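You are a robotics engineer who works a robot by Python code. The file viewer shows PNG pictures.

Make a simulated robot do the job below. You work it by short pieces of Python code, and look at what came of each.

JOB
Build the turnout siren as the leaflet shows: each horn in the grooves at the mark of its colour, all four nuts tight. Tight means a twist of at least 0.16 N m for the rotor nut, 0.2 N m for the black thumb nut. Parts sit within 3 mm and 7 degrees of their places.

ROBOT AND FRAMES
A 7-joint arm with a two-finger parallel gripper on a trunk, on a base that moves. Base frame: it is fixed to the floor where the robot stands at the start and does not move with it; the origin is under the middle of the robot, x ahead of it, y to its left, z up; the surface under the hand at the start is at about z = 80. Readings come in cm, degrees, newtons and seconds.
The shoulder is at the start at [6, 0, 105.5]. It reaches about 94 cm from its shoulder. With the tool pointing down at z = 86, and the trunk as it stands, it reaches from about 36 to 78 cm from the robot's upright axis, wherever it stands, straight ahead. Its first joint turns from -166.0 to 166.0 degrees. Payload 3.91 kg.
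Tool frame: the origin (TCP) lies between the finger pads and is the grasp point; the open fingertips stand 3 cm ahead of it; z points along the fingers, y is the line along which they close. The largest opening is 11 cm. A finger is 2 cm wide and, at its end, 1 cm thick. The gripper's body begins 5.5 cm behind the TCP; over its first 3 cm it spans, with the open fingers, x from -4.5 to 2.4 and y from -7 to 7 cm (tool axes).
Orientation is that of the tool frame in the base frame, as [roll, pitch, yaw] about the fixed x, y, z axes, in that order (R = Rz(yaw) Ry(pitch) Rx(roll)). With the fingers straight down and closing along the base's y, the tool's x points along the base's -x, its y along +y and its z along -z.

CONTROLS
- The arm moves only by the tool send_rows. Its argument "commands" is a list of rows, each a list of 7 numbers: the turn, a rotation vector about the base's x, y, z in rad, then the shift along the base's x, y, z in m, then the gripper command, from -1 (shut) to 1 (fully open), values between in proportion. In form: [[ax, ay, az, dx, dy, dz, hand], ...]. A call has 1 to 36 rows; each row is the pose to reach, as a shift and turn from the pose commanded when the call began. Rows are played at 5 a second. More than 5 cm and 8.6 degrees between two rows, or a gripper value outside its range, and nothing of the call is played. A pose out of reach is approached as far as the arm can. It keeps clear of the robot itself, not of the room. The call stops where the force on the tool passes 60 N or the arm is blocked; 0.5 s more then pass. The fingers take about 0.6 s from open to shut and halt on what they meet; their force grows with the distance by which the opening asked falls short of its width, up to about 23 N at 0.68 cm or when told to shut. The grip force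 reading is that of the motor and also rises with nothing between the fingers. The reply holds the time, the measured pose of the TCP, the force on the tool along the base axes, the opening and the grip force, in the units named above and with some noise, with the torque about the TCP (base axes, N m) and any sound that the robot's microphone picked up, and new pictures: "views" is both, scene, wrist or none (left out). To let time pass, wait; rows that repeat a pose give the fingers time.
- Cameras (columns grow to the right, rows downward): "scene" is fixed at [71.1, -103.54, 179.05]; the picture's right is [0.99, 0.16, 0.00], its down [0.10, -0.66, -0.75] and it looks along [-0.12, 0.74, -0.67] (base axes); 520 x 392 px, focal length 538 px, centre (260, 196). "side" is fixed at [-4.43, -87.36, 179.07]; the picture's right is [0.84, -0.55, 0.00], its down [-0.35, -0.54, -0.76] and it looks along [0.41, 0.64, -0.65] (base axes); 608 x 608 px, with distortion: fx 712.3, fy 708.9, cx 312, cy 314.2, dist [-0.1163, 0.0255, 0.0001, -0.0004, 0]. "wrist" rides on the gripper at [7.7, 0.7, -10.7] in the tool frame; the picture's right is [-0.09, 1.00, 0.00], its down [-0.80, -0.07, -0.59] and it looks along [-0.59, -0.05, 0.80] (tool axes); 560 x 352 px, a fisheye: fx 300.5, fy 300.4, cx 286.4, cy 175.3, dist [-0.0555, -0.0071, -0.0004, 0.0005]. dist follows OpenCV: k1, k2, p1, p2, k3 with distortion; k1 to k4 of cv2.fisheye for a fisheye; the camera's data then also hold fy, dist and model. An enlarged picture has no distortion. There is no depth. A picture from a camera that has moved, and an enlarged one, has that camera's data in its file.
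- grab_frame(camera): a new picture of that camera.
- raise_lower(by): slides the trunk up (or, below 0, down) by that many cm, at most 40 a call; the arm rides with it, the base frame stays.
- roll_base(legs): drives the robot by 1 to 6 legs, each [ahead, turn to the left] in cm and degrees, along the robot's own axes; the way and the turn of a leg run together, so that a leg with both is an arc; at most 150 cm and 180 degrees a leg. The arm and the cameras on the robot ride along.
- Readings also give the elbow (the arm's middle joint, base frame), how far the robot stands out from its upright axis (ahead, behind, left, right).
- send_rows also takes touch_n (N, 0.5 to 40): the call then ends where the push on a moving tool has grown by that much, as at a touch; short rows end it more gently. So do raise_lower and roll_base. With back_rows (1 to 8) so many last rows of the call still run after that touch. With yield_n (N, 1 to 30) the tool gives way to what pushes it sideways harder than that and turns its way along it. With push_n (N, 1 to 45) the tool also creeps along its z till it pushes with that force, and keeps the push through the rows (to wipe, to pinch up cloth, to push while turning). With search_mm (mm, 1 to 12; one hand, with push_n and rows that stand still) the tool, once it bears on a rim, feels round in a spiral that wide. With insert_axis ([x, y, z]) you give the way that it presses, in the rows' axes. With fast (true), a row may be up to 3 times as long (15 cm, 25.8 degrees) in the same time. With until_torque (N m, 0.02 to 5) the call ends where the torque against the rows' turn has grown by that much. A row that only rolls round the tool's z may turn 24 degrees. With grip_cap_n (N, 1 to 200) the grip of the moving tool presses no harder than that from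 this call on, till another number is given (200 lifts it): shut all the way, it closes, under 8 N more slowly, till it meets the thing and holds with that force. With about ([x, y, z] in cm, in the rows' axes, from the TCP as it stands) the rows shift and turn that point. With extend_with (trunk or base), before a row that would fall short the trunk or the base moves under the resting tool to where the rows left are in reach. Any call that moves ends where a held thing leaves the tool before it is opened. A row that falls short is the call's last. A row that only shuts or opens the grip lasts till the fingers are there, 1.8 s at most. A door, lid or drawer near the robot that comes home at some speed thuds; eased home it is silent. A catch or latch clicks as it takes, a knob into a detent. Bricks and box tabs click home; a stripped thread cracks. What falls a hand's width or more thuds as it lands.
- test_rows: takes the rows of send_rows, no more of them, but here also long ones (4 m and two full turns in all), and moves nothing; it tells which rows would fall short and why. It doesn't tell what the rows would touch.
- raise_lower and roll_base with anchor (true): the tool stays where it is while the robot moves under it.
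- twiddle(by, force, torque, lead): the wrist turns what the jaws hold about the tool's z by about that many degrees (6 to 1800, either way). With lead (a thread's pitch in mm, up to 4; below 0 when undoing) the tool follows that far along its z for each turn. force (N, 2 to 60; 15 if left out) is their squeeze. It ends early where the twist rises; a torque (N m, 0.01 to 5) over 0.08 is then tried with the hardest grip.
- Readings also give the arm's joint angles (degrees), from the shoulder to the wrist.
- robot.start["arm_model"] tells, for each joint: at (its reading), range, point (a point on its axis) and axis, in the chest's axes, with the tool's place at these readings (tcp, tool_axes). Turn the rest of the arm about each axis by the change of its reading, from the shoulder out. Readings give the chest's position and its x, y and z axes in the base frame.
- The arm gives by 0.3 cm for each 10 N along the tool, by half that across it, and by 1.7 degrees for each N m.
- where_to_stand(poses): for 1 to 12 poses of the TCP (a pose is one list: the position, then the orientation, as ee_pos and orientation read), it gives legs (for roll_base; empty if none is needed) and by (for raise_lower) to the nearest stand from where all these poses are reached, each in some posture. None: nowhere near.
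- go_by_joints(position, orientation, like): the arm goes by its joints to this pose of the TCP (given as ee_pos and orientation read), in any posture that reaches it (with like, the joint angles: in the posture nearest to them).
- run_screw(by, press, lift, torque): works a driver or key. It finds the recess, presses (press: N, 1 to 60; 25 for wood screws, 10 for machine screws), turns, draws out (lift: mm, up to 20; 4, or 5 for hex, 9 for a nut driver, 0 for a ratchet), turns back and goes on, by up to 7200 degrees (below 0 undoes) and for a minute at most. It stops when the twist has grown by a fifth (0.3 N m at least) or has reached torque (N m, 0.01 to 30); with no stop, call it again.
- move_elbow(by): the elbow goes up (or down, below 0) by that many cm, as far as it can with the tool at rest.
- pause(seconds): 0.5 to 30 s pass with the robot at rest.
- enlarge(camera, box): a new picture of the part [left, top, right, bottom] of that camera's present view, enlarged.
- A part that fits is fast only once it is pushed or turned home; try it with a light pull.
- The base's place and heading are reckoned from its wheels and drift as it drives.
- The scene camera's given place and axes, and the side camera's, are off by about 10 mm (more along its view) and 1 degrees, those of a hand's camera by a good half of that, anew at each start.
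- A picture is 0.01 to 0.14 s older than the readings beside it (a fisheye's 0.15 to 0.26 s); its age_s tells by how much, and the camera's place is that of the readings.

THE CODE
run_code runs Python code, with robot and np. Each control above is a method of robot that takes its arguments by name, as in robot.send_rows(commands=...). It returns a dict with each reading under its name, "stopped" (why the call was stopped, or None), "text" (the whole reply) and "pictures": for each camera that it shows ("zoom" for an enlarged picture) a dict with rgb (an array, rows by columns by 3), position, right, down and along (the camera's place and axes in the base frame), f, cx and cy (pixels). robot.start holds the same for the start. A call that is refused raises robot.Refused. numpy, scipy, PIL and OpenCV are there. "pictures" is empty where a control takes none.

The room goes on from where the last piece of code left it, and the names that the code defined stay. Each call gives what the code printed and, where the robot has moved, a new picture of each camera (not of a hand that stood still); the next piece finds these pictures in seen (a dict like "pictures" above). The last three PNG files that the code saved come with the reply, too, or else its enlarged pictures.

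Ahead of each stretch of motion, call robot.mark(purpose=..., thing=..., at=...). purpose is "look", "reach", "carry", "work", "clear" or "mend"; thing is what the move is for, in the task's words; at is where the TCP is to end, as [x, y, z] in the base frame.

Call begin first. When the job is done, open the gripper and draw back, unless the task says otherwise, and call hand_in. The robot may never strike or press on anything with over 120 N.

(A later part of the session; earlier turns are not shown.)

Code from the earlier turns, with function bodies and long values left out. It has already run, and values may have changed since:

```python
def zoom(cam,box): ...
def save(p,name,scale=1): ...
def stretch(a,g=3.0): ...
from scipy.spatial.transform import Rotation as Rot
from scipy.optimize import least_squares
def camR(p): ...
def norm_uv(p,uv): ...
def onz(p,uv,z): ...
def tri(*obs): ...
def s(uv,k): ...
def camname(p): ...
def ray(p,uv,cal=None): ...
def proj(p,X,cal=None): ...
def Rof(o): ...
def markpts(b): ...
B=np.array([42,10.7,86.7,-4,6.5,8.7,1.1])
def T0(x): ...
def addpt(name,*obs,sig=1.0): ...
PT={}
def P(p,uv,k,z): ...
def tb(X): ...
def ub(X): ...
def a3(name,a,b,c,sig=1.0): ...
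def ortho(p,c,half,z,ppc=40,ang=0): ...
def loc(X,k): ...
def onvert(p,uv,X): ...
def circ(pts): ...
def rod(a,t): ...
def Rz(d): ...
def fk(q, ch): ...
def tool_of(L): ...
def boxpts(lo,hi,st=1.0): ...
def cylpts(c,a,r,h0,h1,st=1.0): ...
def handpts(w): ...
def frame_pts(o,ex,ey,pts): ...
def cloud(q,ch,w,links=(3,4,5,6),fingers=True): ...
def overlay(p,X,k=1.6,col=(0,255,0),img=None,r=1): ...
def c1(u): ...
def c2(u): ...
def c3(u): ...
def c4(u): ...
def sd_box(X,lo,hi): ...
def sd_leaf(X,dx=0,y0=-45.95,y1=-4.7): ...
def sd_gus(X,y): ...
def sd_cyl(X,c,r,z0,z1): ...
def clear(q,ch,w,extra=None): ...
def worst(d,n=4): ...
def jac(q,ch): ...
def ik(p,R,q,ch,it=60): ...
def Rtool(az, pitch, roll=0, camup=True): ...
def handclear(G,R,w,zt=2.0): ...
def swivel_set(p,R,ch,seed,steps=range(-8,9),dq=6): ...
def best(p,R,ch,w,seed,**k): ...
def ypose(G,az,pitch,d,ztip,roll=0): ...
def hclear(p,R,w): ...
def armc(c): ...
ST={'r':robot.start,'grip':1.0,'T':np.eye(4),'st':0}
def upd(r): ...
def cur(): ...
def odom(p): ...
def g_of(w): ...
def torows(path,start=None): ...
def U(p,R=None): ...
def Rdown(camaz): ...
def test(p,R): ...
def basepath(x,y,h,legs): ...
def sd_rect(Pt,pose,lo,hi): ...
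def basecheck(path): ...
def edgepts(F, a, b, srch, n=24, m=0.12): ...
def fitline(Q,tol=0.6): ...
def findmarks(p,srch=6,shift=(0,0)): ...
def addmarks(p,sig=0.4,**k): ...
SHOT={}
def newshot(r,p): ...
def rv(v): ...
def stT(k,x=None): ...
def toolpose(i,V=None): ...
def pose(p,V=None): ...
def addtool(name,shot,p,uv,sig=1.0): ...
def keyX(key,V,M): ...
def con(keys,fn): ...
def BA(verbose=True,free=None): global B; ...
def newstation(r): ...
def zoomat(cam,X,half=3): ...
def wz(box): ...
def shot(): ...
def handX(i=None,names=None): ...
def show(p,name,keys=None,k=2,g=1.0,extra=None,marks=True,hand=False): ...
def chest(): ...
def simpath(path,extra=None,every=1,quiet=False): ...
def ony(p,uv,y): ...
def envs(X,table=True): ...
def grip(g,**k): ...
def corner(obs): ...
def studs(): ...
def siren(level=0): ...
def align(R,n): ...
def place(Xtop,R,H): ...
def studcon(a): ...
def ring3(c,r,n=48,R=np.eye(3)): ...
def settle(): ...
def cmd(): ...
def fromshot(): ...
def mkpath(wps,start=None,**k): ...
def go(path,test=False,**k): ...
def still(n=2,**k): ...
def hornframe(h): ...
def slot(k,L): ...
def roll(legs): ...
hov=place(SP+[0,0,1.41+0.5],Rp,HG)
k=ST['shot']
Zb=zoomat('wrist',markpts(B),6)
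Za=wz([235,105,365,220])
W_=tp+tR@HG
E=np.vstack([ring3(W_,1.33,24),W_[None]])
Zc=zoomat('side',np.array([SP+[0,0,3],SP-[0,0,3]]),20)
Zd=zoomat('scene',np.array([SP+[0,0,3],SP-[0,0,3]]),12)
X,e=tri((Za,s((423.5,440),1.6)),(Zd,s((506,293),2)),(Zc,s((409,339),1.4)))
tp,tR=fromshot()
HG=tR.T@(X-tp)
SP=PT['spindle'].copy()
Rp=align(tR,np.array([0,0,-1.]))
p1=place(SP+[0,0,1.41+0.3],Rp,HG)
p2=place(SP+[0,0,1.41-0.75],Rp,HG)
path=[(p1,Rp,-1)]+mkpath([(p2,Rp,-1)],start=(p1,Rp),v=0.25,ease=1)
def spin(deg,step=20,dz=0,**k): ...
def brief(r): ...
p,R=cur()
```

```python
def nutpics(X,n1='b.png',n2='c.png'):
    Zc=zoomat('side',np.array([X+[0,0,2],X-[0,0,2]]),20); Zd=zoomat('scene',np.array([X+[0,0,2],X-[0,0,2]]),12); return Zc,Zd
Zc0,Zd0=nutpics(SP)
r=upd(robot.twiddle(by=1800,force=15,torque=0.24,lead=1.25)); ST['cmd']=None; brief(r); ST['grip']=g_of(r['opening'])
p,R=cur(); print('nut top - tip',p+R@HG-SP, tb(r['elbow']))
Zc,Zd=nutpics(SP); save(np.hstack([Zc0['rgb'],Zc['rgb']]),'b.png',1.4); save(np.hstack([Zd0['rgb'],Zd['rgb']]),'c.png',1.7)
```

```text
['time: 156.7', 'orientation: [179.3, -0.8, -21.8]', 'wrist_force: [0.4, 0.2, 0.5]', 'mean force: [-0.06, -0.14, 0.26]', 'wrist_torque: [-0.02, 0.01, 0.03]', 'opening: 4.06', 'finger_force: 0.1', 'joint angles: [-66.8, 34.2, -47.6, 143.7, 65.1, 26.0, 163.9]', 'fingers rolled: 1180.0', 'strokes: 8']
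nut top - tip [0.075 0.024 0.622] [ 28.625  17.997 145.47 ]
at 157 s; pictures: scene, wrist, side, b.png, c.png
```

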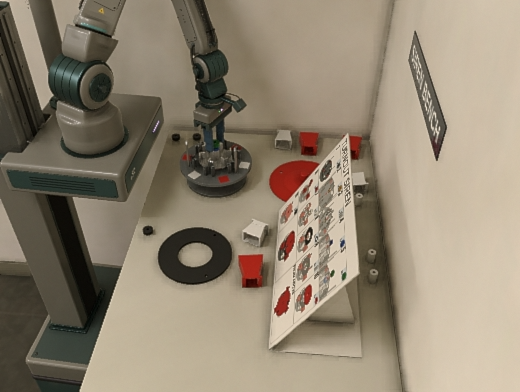

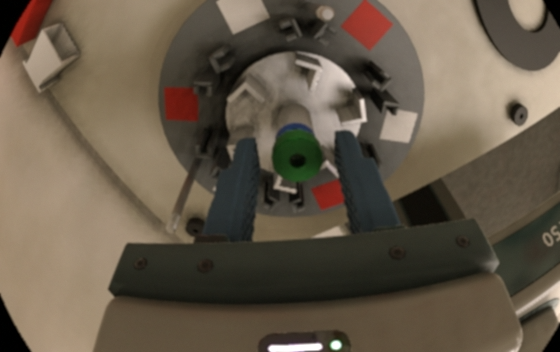

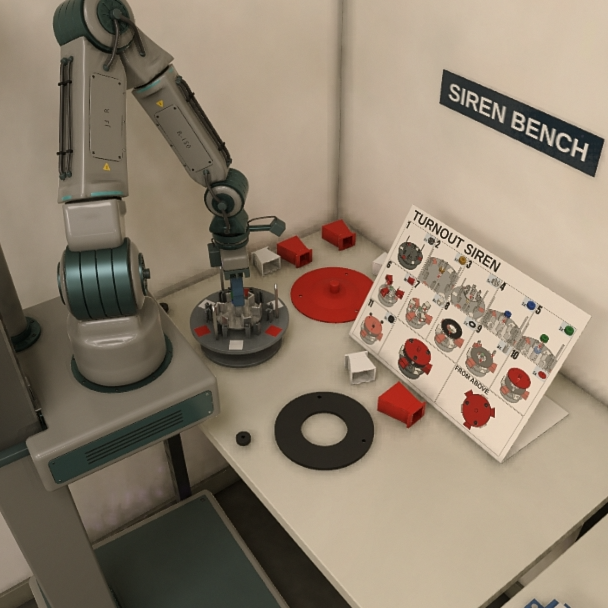

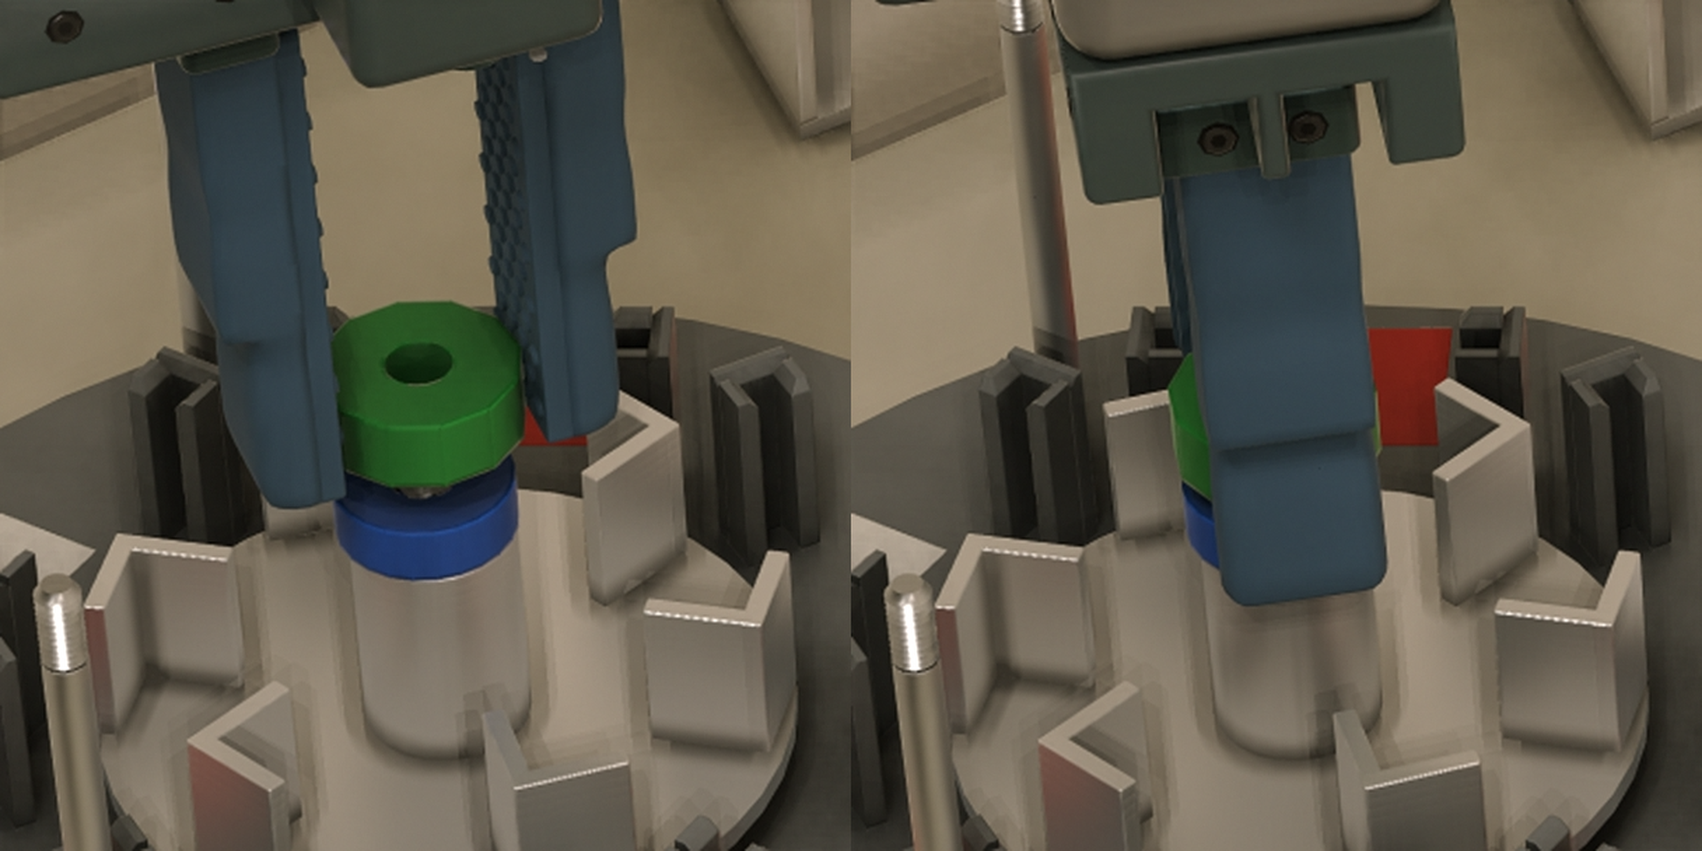

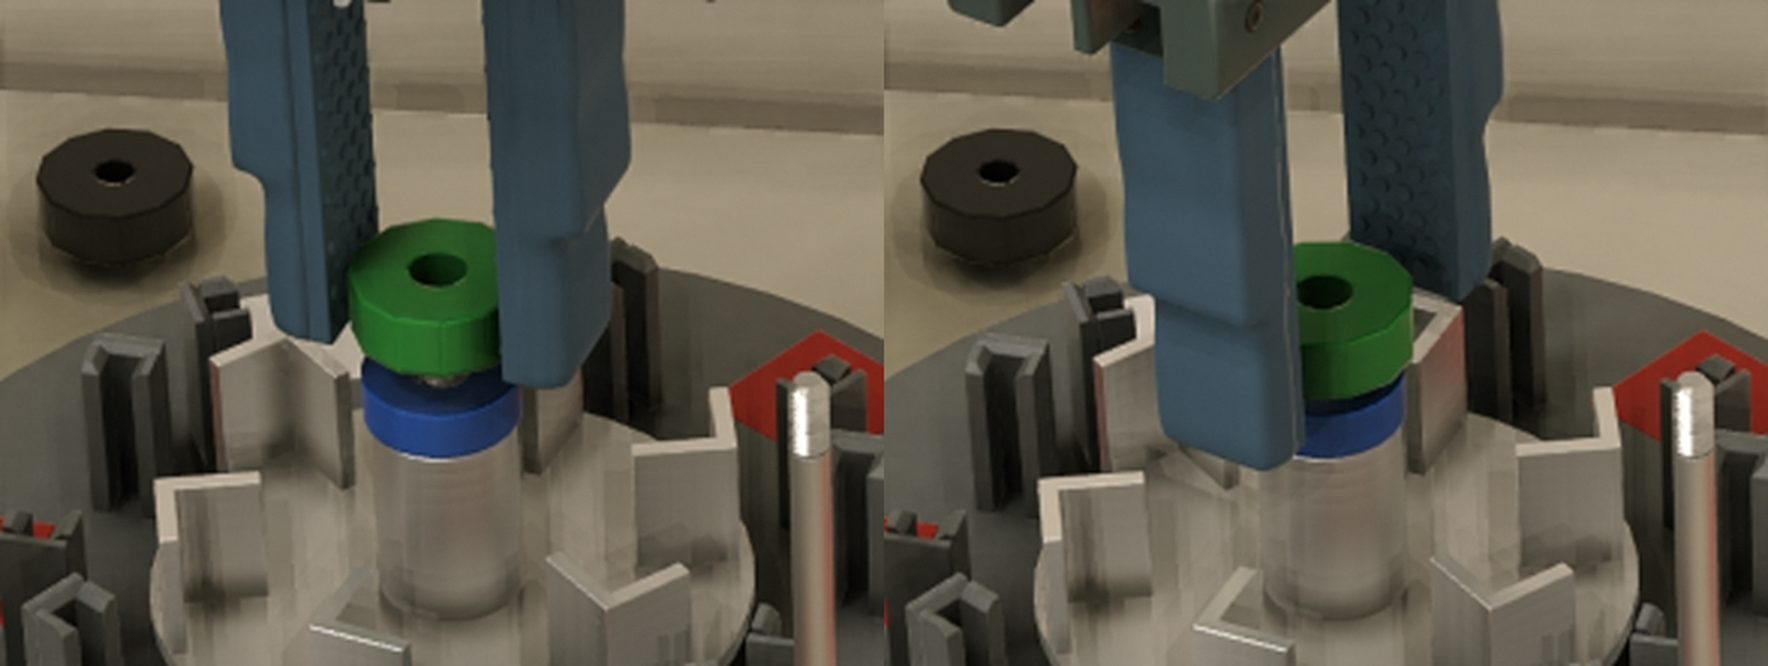

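```python
print(r['text'][-300:], r['stopped'])
r=upd(robot.twiddle(by=1800,force=15,torque=0.24,lead=1.25)); ST['cmd']=None; brief(r); ST['grip']=g_of(r['opening']); print(r['stopped'])
p,R=cur(); print('nut top - tip',p+R@HG-SP, tb(r['elbow']))
Zc,Zd=nutpics(SP); save(np.hstack([Zc0['rgb'],Zc['rgb']]),'b.png',1.3); save(np.hstack([Zd0['rgb'],Zd['rgb']]),'c.png',1.5)
```

```text
]
elbow: [27.16, 20.14, 145.47]
trunk travel left (down, up): [-60.0, 1.0]
robot x, y, heading: [9.5, -0.47, 0.1]
stands out: [43.1, 25.0, 28.3, 25.8]
chest position: [9.64, -0.29, 115.49]
chest axes: [[1.0, 0.0015, 0.0], [-0.0015, 1.0, -0.0002], [0.0, 0.0002, 1.0]]
fingers rolled: 1180.0
strokes: 8 None
['time: 189.3', 'orientation: [-179.4, 0.6, 138.3]', 'wrist_force: [0.1, -0.5, -0.1]', 'mean force: [-0.2, 0.02, -0.22]', 'wrist_torque: [0.01, 0.01, 0.01]', 'opening: 3.99', 'finger_force: 0.0', 'joint angles: [-35.4, 25.1, -12.2, 143.6, 19.9, 13.0, 46.7]', 'fingers rolled: 214.0', 'strokes: 4', 'stopped: the twist at the wrist rose to the torque asked for']
the twist at the wrist rose to the torque asked for
nut top - tip [-0.06   0.151  0.721] [ 33.024   7.91  148.28 ]
at 189 s; pictures: scene, wrist, side, b.png, c.png
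```

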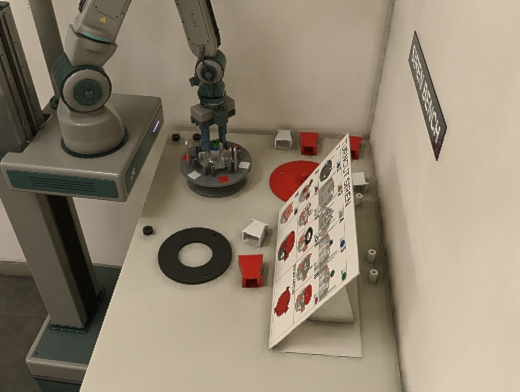

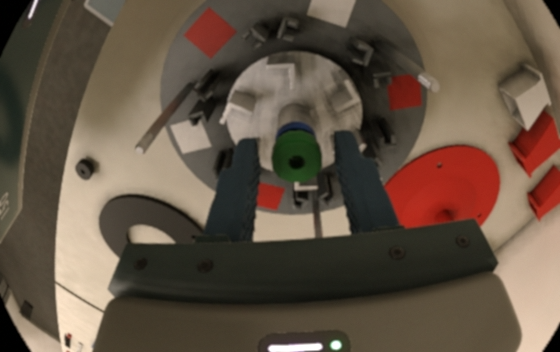

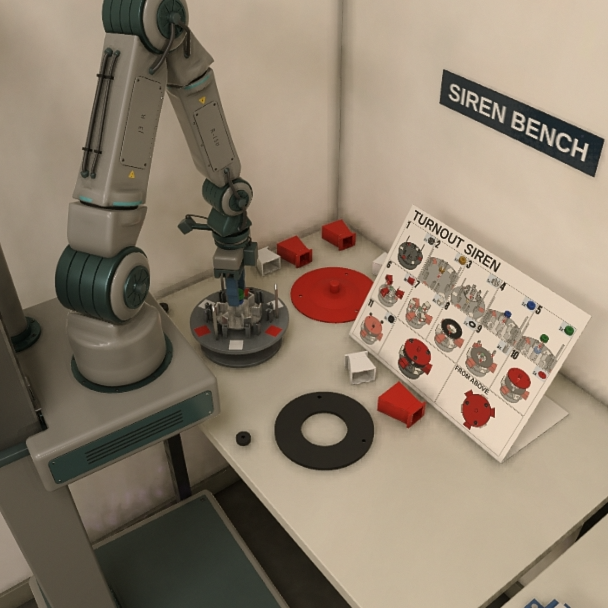

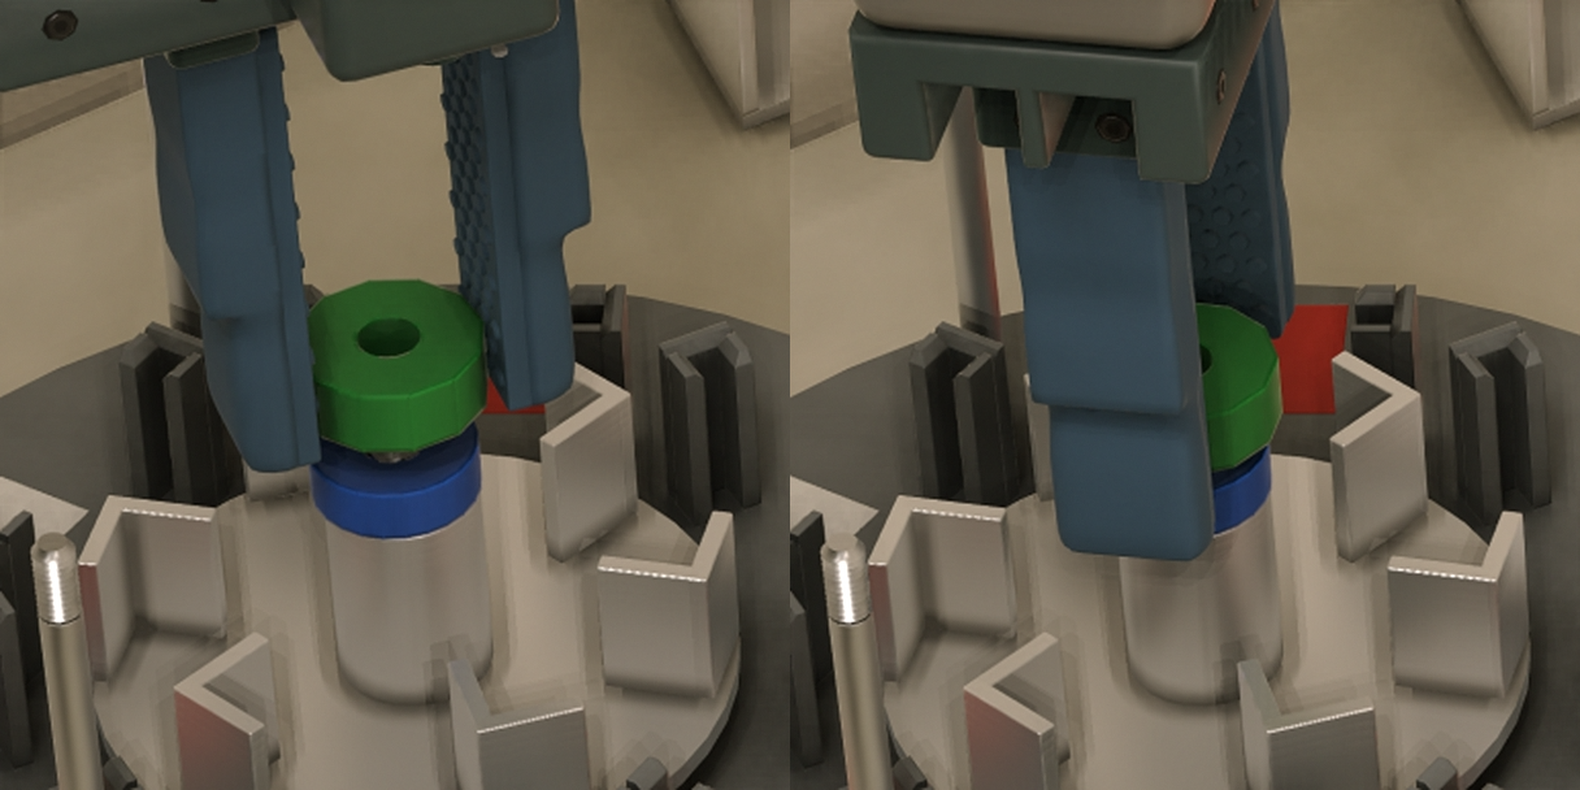

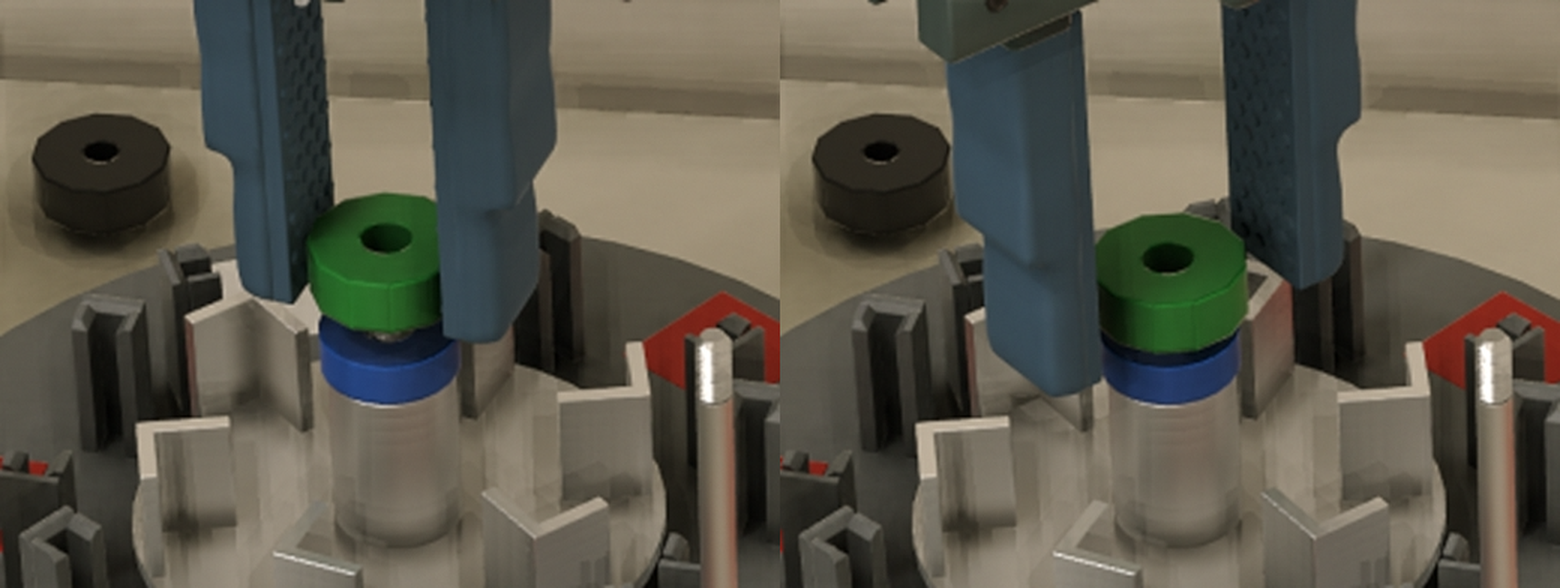

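```python
print('nut top',onvert(Zd,s((1167-780,258),1.5),SP)[2]-B[2],'before',onvert(Zd0,s((386,237),1.5),SP)[2]-B[2])
o,d=ray(Zd,s((390,374),1.5)); dirh=-d[:2]/np.linalg.norm(d[:2])
print('blue top',onvert(Zd,s((1170-780,366),1.5),np.r_[SP[:2]+1.18*dirh,0])[2]-B[2],'hub top',onvert(Zd,s((1172-780,403),1.5),np.r_[SP[:2]+1.15*dirh,0])[2]-B[2],'nut rim bottom',onvert(Zd,s((1165-780,352),1.5),np.r_[SP[:2]+1.31*dirh,0])[2]-B[2])
shot(); Za=wz([265,110,330,190]); save(stretch(Za['rgb'],1.8),'a.png',1.6)
Ze=zoom('scene',[186,128,208,146]); save(stretch(Ze['rgb'][130:270,170:350],2.2),'b.png',5)
Zf=zoom('side',[560,315,585,345]); save(Zf['rgb'][200:410,200:410],'c.png',4)
```

```text
nut top 6.419167448068237 before 6.855622869642872
blue top 5.031524941761461 hub top 4.226953608105603 nut rim bottom 5.4272377655616
at 189 s; pictures: a.png, b.png, c.png
```

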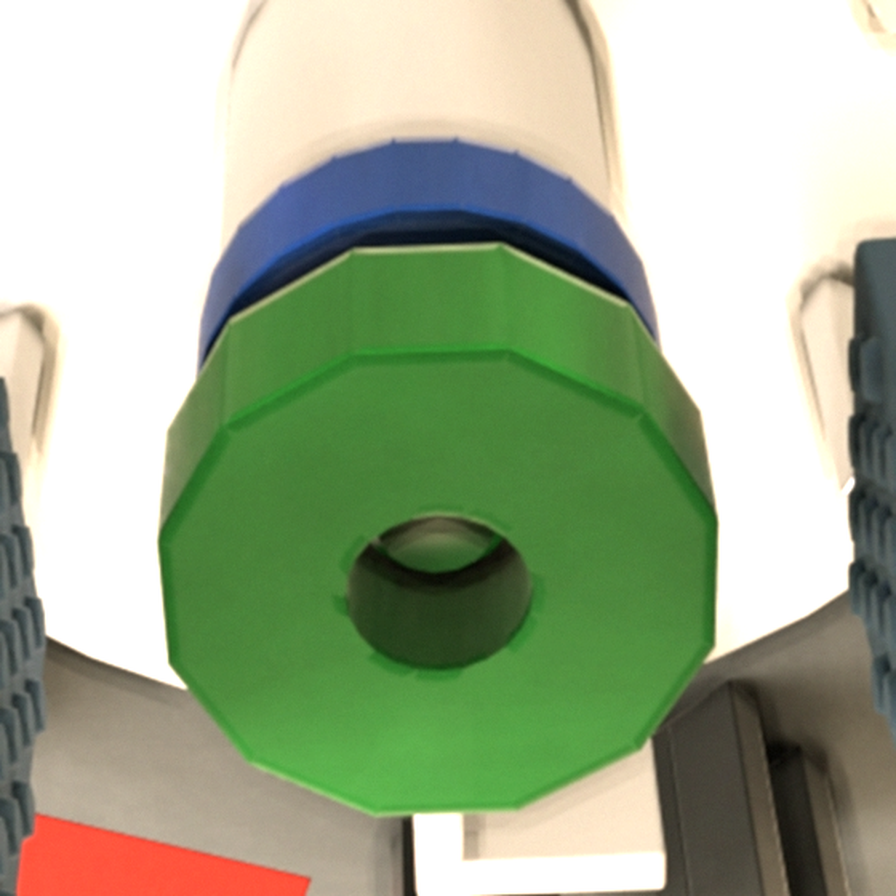

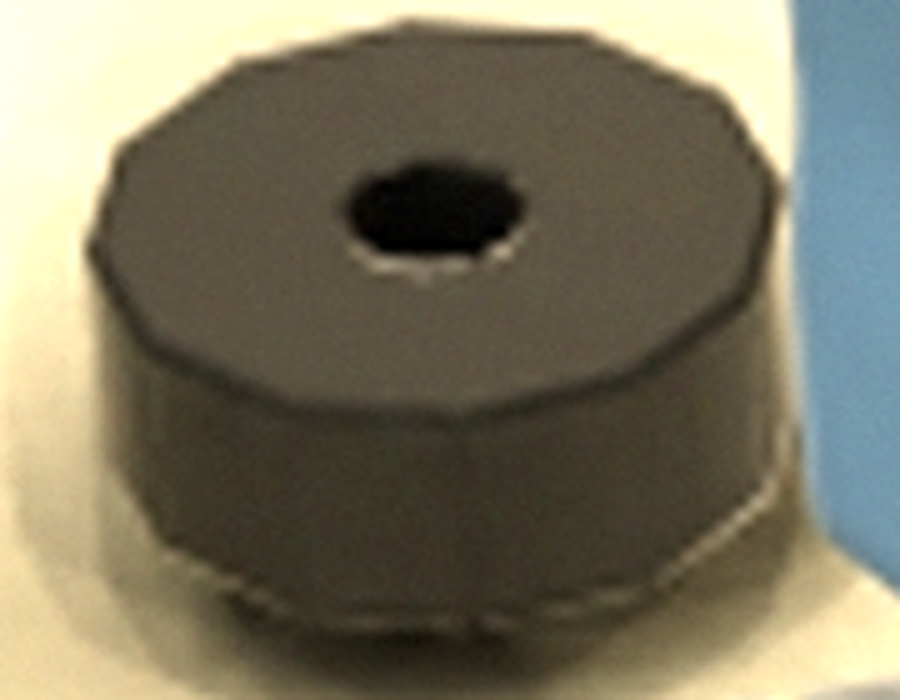

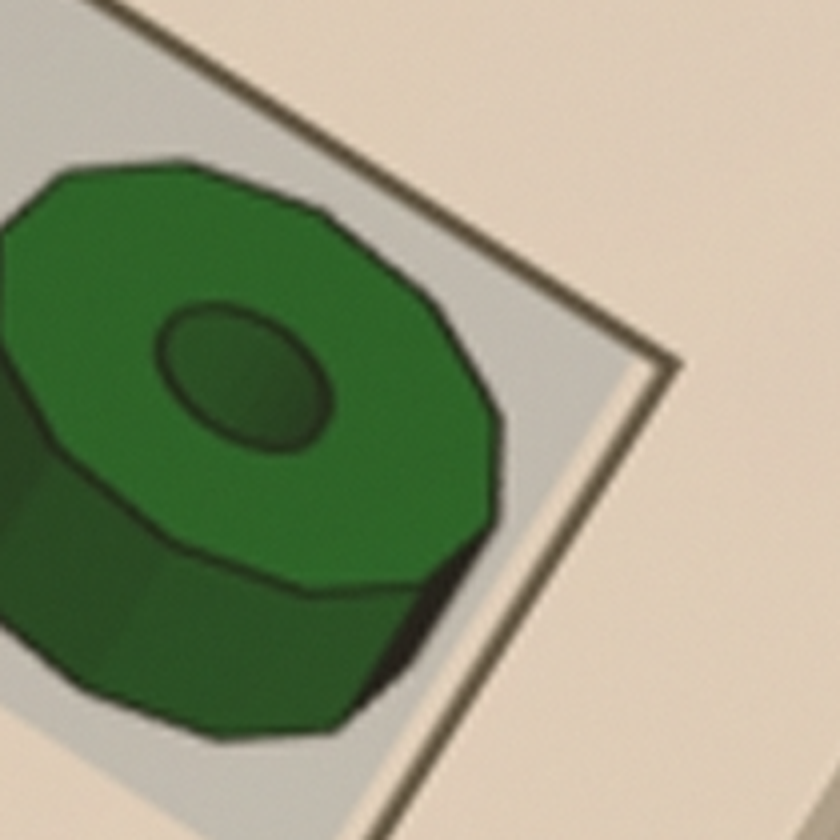

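```python
HL={'R':6.95,'W':4.98}; HTOP=83.55
def hornpick(h,sg):
    c,a1,a2,L=hornframe(h); az=(a1+a2)/2; return np.r_[c[:2],HTOP-1.2+3],Rdown(az+90*sg),az
ph,Rh,az=hornpick('R3',1); print(ph,az)
tp,tR=cur(); ST['cmd']=None
robot.mark(purpose='clear',thing='green rotor nut',at=list(tp+[0,0,5]))
robot.mark(purpose='reach',thing='red horn',at=list(ph))
path=mkpath([(tp+[0,0,6],tR,g_of(4.6)),(np.array([62,22,98]),Rdown(160),g_of(7.9)),(ph+[-1,0,6],Rh,None),(ph+[0,0,2.4],Rh,None)],blend=3.5,v=4,ease=3)
simpath(path,siren(1),quiet=True)
r=go(path,test=True); settle()
Za=wz([190,60,410,220]); show(Za,'a.png',['R3ft1','R3ft2','R3mt1','R3mt2'],2,1.3,marks=False)
Zc=zoomat('side',markpts(B),6); show(Zc,'b.png',[],1.6,1.2)
```

```text
[80.248 30.038 85.35 ] 89.1483661786865
least clearance 0 [('fing-spindle', 0.57), ('fing-studA', 3.72)] max ik err 0.0 rows 16 end q [-27.  80.  -8.  33.   8.  67.  24.]
t 193.0 | tcp(table) [82.378 23.763 87.828] err [ 0.065 -0.025  0.078] [-0.1  -0.09  0.23] | F [0.0, 0.3, 0.4] open 7.89 0.1 | q [-26.7, 79.8, -6.6, 33.4, 6.9, 66.9, 23.9] 1.0
at 193 s; pictures: scene, wrist, side, a.png, b.png
```

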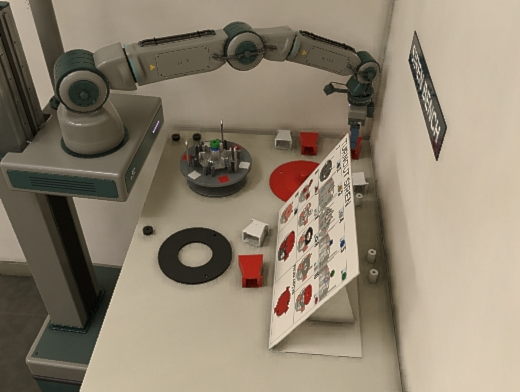

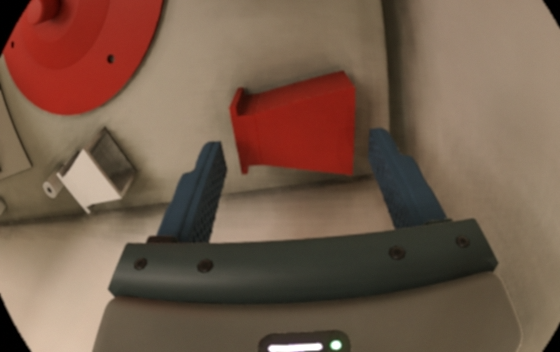

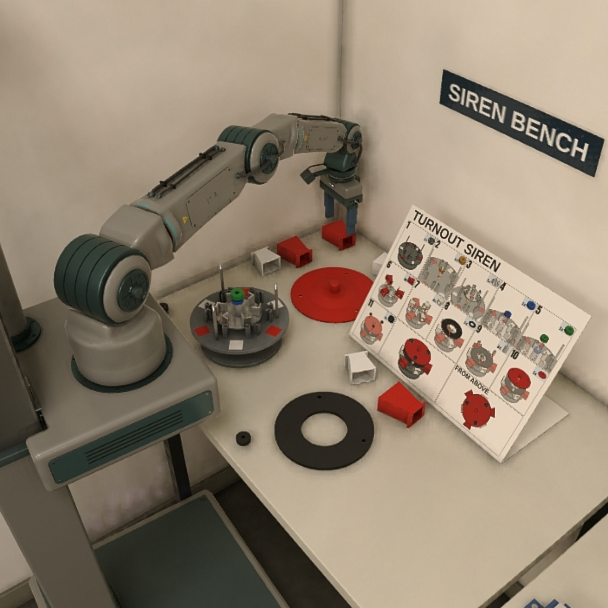

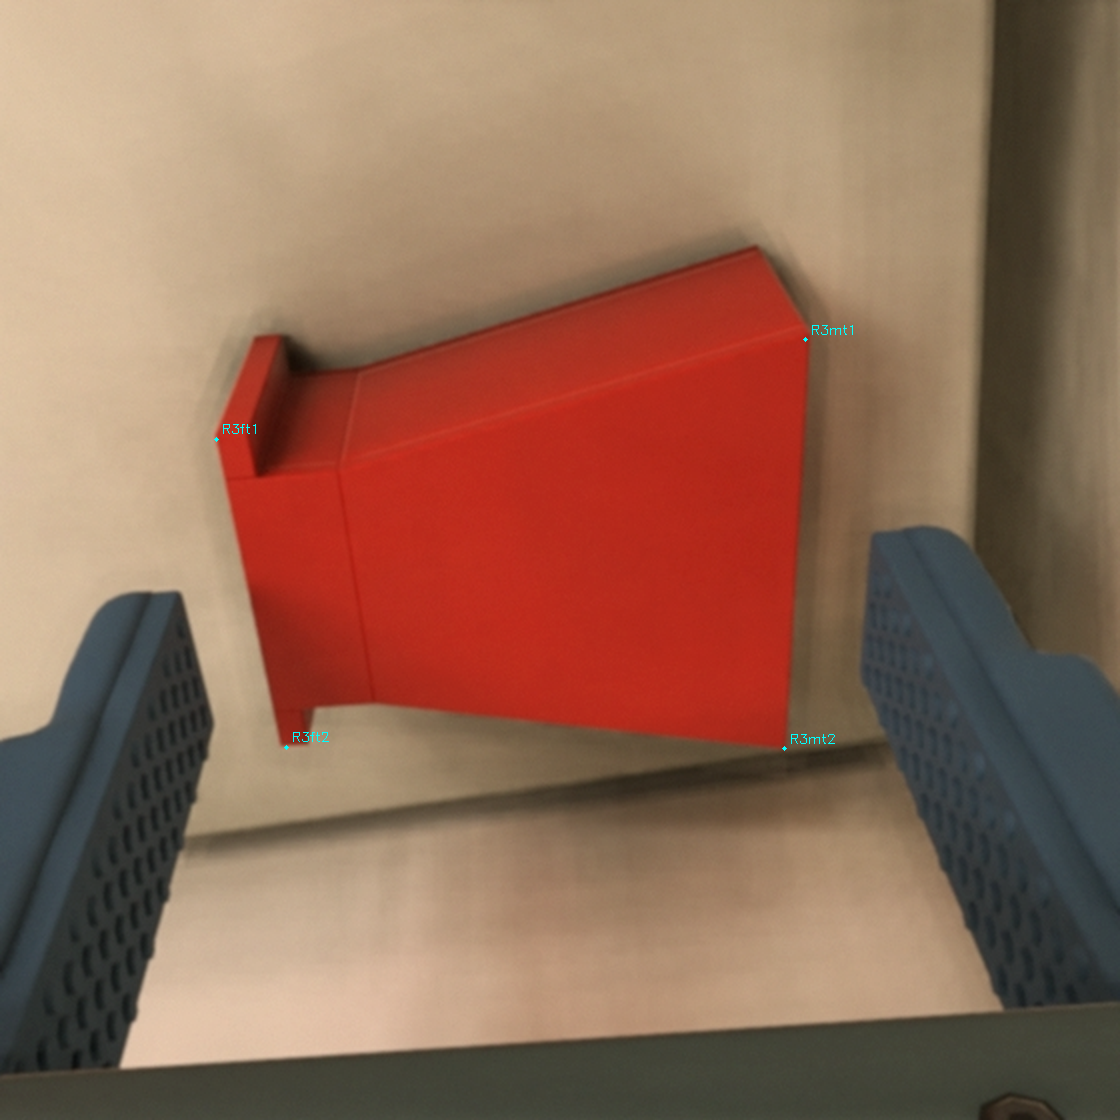

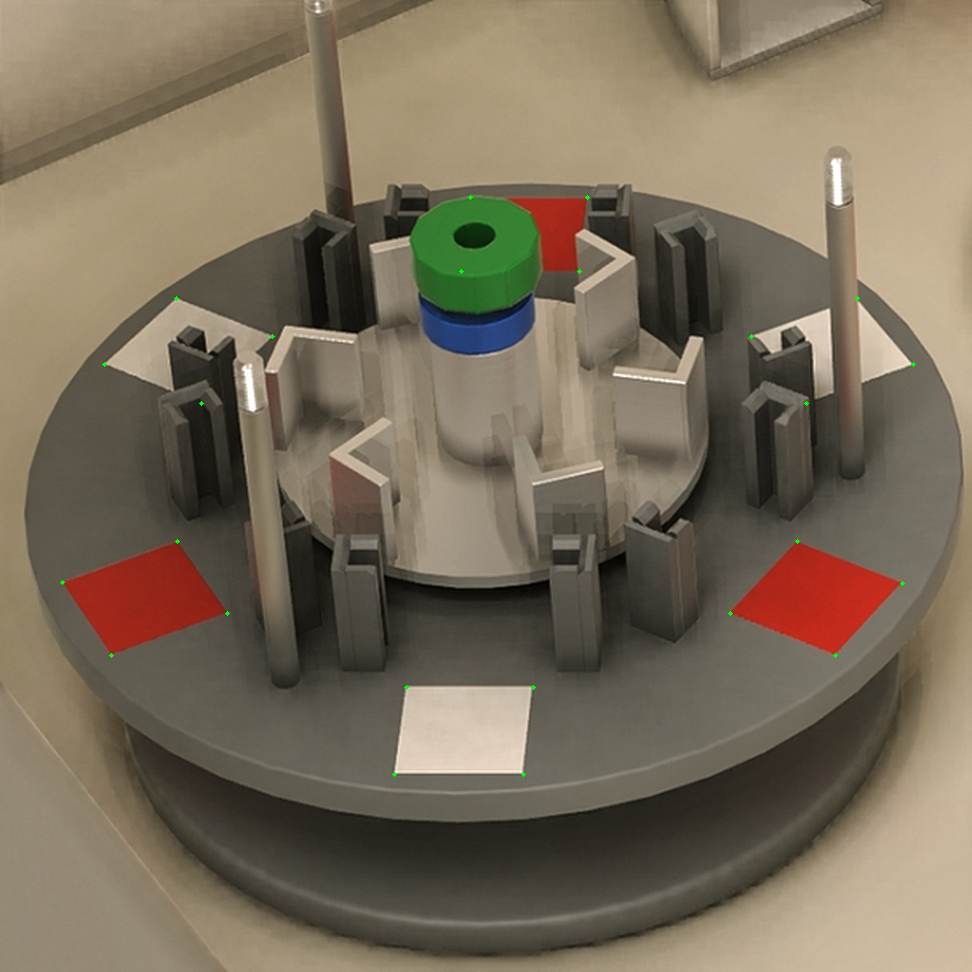

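```python
for uv in [(533,482),(604,466),(331,453),(390,485),(687,377),(703,339)]:
    d=P(Zc,uv,1.6,B[2]+3.1)-B[:3]; print('vane r',np.hypot(*d[:2]).round(2),'az from port',((np.degrees(np.arctan2(d[1],d[0]))-B[3]+30)%60-30).round(1))
def hmodel(kind):
    L=HL[kind]; m=2.915 if kind=='R' else 2.49; D={}
    for sg,n in((1,'l'),(-1,'r')):   # l: left seen from above, looking from throat to mouth
        for z,t in((0,'t'),(-3.55,'b')):
            D['f'+t+n]=(0,sg*2.29,z); D['g'+t+n]=(0.39,sg*2.29,z); D['n'+t+n]=(0.39,sg*1.66,z); D['k'+t+n]=(1.38,sg*1.66,z); D['m'+t+n]=(L,sg*m,z)
    return {k:np.array(v,float) for k,v in D.items()}
def fithorn(kind,obs,X0,R0_,lev=0.3,sz=0.1):
    D=hmodel(kind)
    def res(x):
        R=rv(x[:3])@R0_; r=[(proj(p,X0+x[3:]+R@D[n])[0]-uv)/0.7 for p,n,uv in obs]
        return np.r_[np.concatenate(r),np.degrees(x[:2])/lev,x[5]/sz]
    o=least_squares(res,np.zeros(6)); print('horn fit rms',np.sqrt(np.mean(o.fun**2)).round(2),'turn',np.degrees(o.x[:3]).round(2),'shift',o.x[3:].round(3)); return X0+o.x[3:],rv(o.x[:3])@R0_
def hornpts(kind,X,R): return np.array([X+R@v for v in hmodel(kind).values()])
def hobs(p,k,**pts): return [(p,n,s(uv,k)) for n,uv in pts.items()]
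def horn0(h):
    c,a1,a2,L=hornframe(h); R=Rz((a1+a2)/2); return np.r_[c[:2],HTOP]-R[:,0]*HL[h[0]]/2,R
Xh,Rhn=fithorn('R',hobs(Za,2,ftl=(216,435),ftr=(281,746),mtl=(810,330),mtr=(785,748),fbl=(256,336),mbl=(757,246)),*horn0('R3'))
def graspfrom(Xh,Rhn,kind,sg):
    az=np.degrees(np.arctan2(Rhn[1,0],Rhn[0,0])); return Xh+Rhn[:,0]*HL[kind]/2+[0,0,1.8],Rdown(az+90*sg)
ph,Rh=graspfrom(Xh,Rhn,'R',1); print(ph)
fromshot(); path=mkpath([(ph,Rh,None)],v=1.2,ease=1.5); r=go(path); grip(-1); shot()
Za=wz([190,75,410,235]); show(Za,'a.png',[],2,1.3,marks=False,extra=hornpts('R',Xh,Rhn))
```

```text
vane r 4.15 az from port 18.2
vane r 4.38 az from port -21.6
vane r 4.23 az from port 15.7
vane r 4.36 az from port -22.1
vane r 4.31 az from port 22.4
vane r 4.59 az from port -21.5
horn fit rms 0.78 turn [-0.04 -0.27 -0.17] shift [-0.134  0.007  0.153]
[80.124 30.045 85.501]
t 194.7 | tcp(table) [82.194 23.705 85.358] err [ 0.009 -0.104 -0.143] [-0.11 -0.19 -0.2 ] | F [-0.6, -0.5, -0.9] open 7.89 0.1 | q [-26.6, 81.9, -6.5, 32.9, 7.0, 65.3, 24.4] 1.0
t 195.9 None open 6.9 22.8 F [-0.2, -0.5, 0.3] [82.232 23.683 85.238] []
at 196 s; pictures: scene, wrist, side, a.png
```

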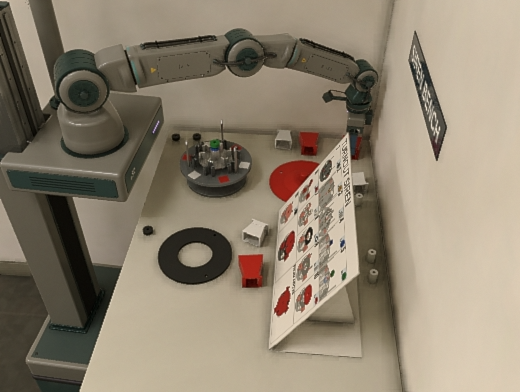

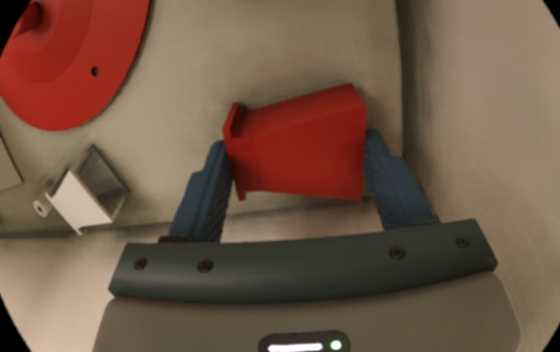

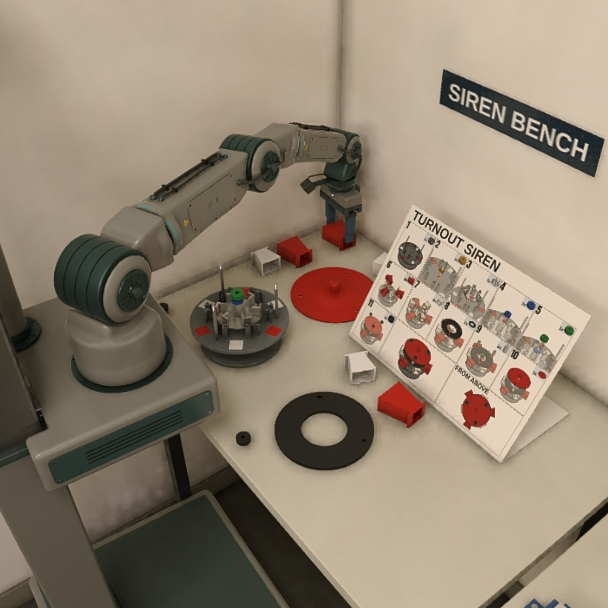

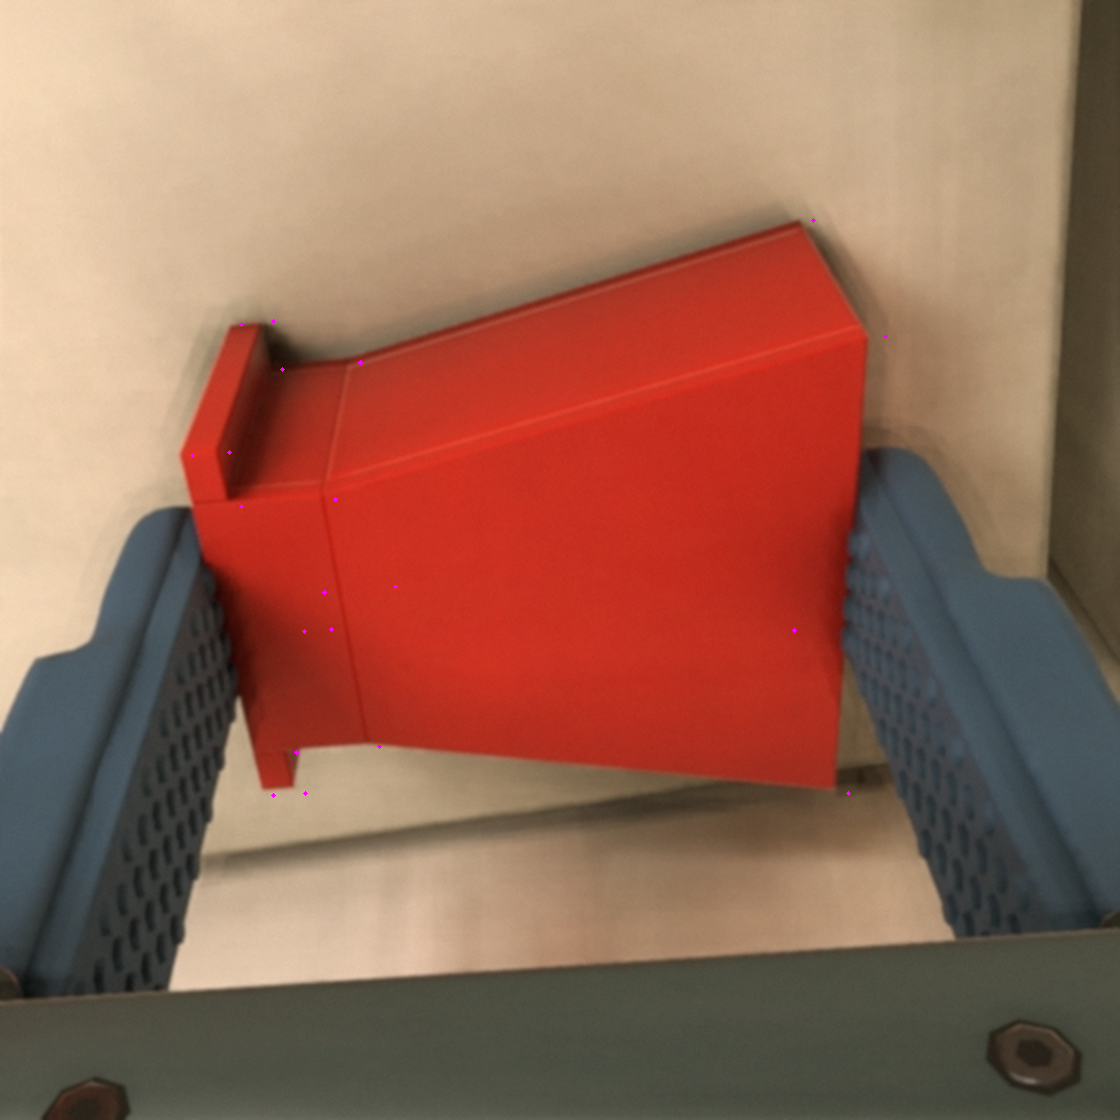

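```python
HL={'R':6.98,'W':4.99}
def inhand(X,R): tp,tR=toolpose(ST['shot']); h=(tR.T@(X-tp),tR.T@R); print('in hand',h[0],np.degrees(Rot.from_matrix(h[1]).as_euler('xyz')).round(2)); return h
Xh,Rhn=fithorn('R',hobs(Za,2,ftl=(181,454),ftr=(262,789),mtl=(867,334),mtr=(835,790),fbl=(231,326),mbl=(800,221),ktl=(323,492),ktr=(368,742)),np.r_[Xh[:2],HTOP],Rhn,sz=0.15)
HH=inhand(Xh,Rhn); Zheld=Za
RG=5.785  # groove centre radius
def slotpose(k,h,HH):
    Rk=Rz(B[3]+60*k); X=B[:3]+Rk[:,0]*(RG-0.195)+[0,0,3.55+h]; R=Rk@HH[1].T; return X-R@HH[0],R
def hornclear(path,HH,kind):
    m=99
    for p,R,g in path:
        X=tb(hornpts(kind,p+R@HH[0],R@HH[1])); X=np.vstack([X]+[(X[i]+X[j])/2 for i in range(20) for j in range(i)])
        D=siren(1)(X,'horn'); D.update(envs(X,False)); D.pop('posts'); D.pop('plate'); d=min(v.min() for v in D.values())
        if d<m: m=d; wh=min(D,key=lambda k:D[k].min())
    print('horn clearance',round(m,2),wh)
K=1; hov,Rk=slotpose(K,2.8+0.5,HH); tp,tR=fromshot()
robot.mark(purpose='carry',thing='red horn',at=list(slotpose(K,0,HH)[0]))
path=mkpath([(tp+[-1,-0.5,7],tR,None),(np.array([62,24,99.5]),Rdown(160),None),(hov+[0,0,3.5],Rk,None),(hov,Rk,None)],blend=3,v=4,ease=3.5)
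simpath(path,siren(1),quiet=True); hornclear(path,HH,'R')
r=go(path,test=True); settle(); k=ST['shot']
Zb=zoomat('wrist',markpts(B),6); addmarks(Zb,srch=8); BA(False)
def hornworld(HH): tp,tR=toolpose(ST['shot']); return tp+tR@HH[0],tR@HH[1]
def sloterr(K,X,R):
    Rk=Rz(B[3]+60*K); d=Rk.T@(X+R@[0.195,0,-3.55]-B[:3]); print('flange foot: radial',(d[0]-RG).round(3),'lateral',d[1].round(3),'height',d[2].round(3),'turn',np.degrees(Rot.from_matrix(Rk.T@R).as_rotvec()).round(2))
sloterr(K,*hornworld(HH)); E=hornpts('R',*hornworld(HH))
def postpts(K):
    Rk=Rz(B[3]+60*K); return np.array([B[:3]+Rk@[u,sg*v,z] for sg in(1,-1) for u in(5.235,6.335) for v in(1.77,2.645) for z in(0,2.8)])
Za=wz([190,75,410,235]); show(Za,'a.png',[],2,1.3,extra=np.vstack([E,postpts(K)]))
Zc=zoomat('side',np.vstack([E,postpts(K)]),8); show(Zc,'b.png',[],1.6,1.2,extra=E)
Zd=zoomat('scene',np.vstack([E,postpts(K)]),8); show(Zd,'c.png',[],2.2,1.2,extra=E)
```

```text
horn fit rms 0.83 turn [ 0.01 -0.31 -0.02] shift [ 0.034 -0.156 -0.007]
in hand [-0.026 -3.481  1.733] [179.59   0.21  89.92]
least clearance 0 [('body-wall', 1.87), ('fore-wall', 2.24)] max ik err 0.0 rows 15 end q [-41.  30. -12. 130.  16.  22.  49.]
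horn clearance 1.29 studB
t 199.4 | tcp(table) [49.188 15.491 94.785] err [0.081 0.064 0.03 ] [ 0.45 -0.05  0.02] | F [-0.4, 0.1, -0.7] open 6.9 22.7 | q [-40.8, 30.2, -11.6, 129.5, 17.6, 21.8, 48.0] 1.0
9 corners; mean [-1.593 -0.283] sd [0.153 0.142]
flange foot: radial 0.188 lateral -0.013 height 3.392 turn [ 0.19 -0.46  0.1 ]
at 200 s; pictures: scene, wrist, side, a.png, b.png, c.png
```

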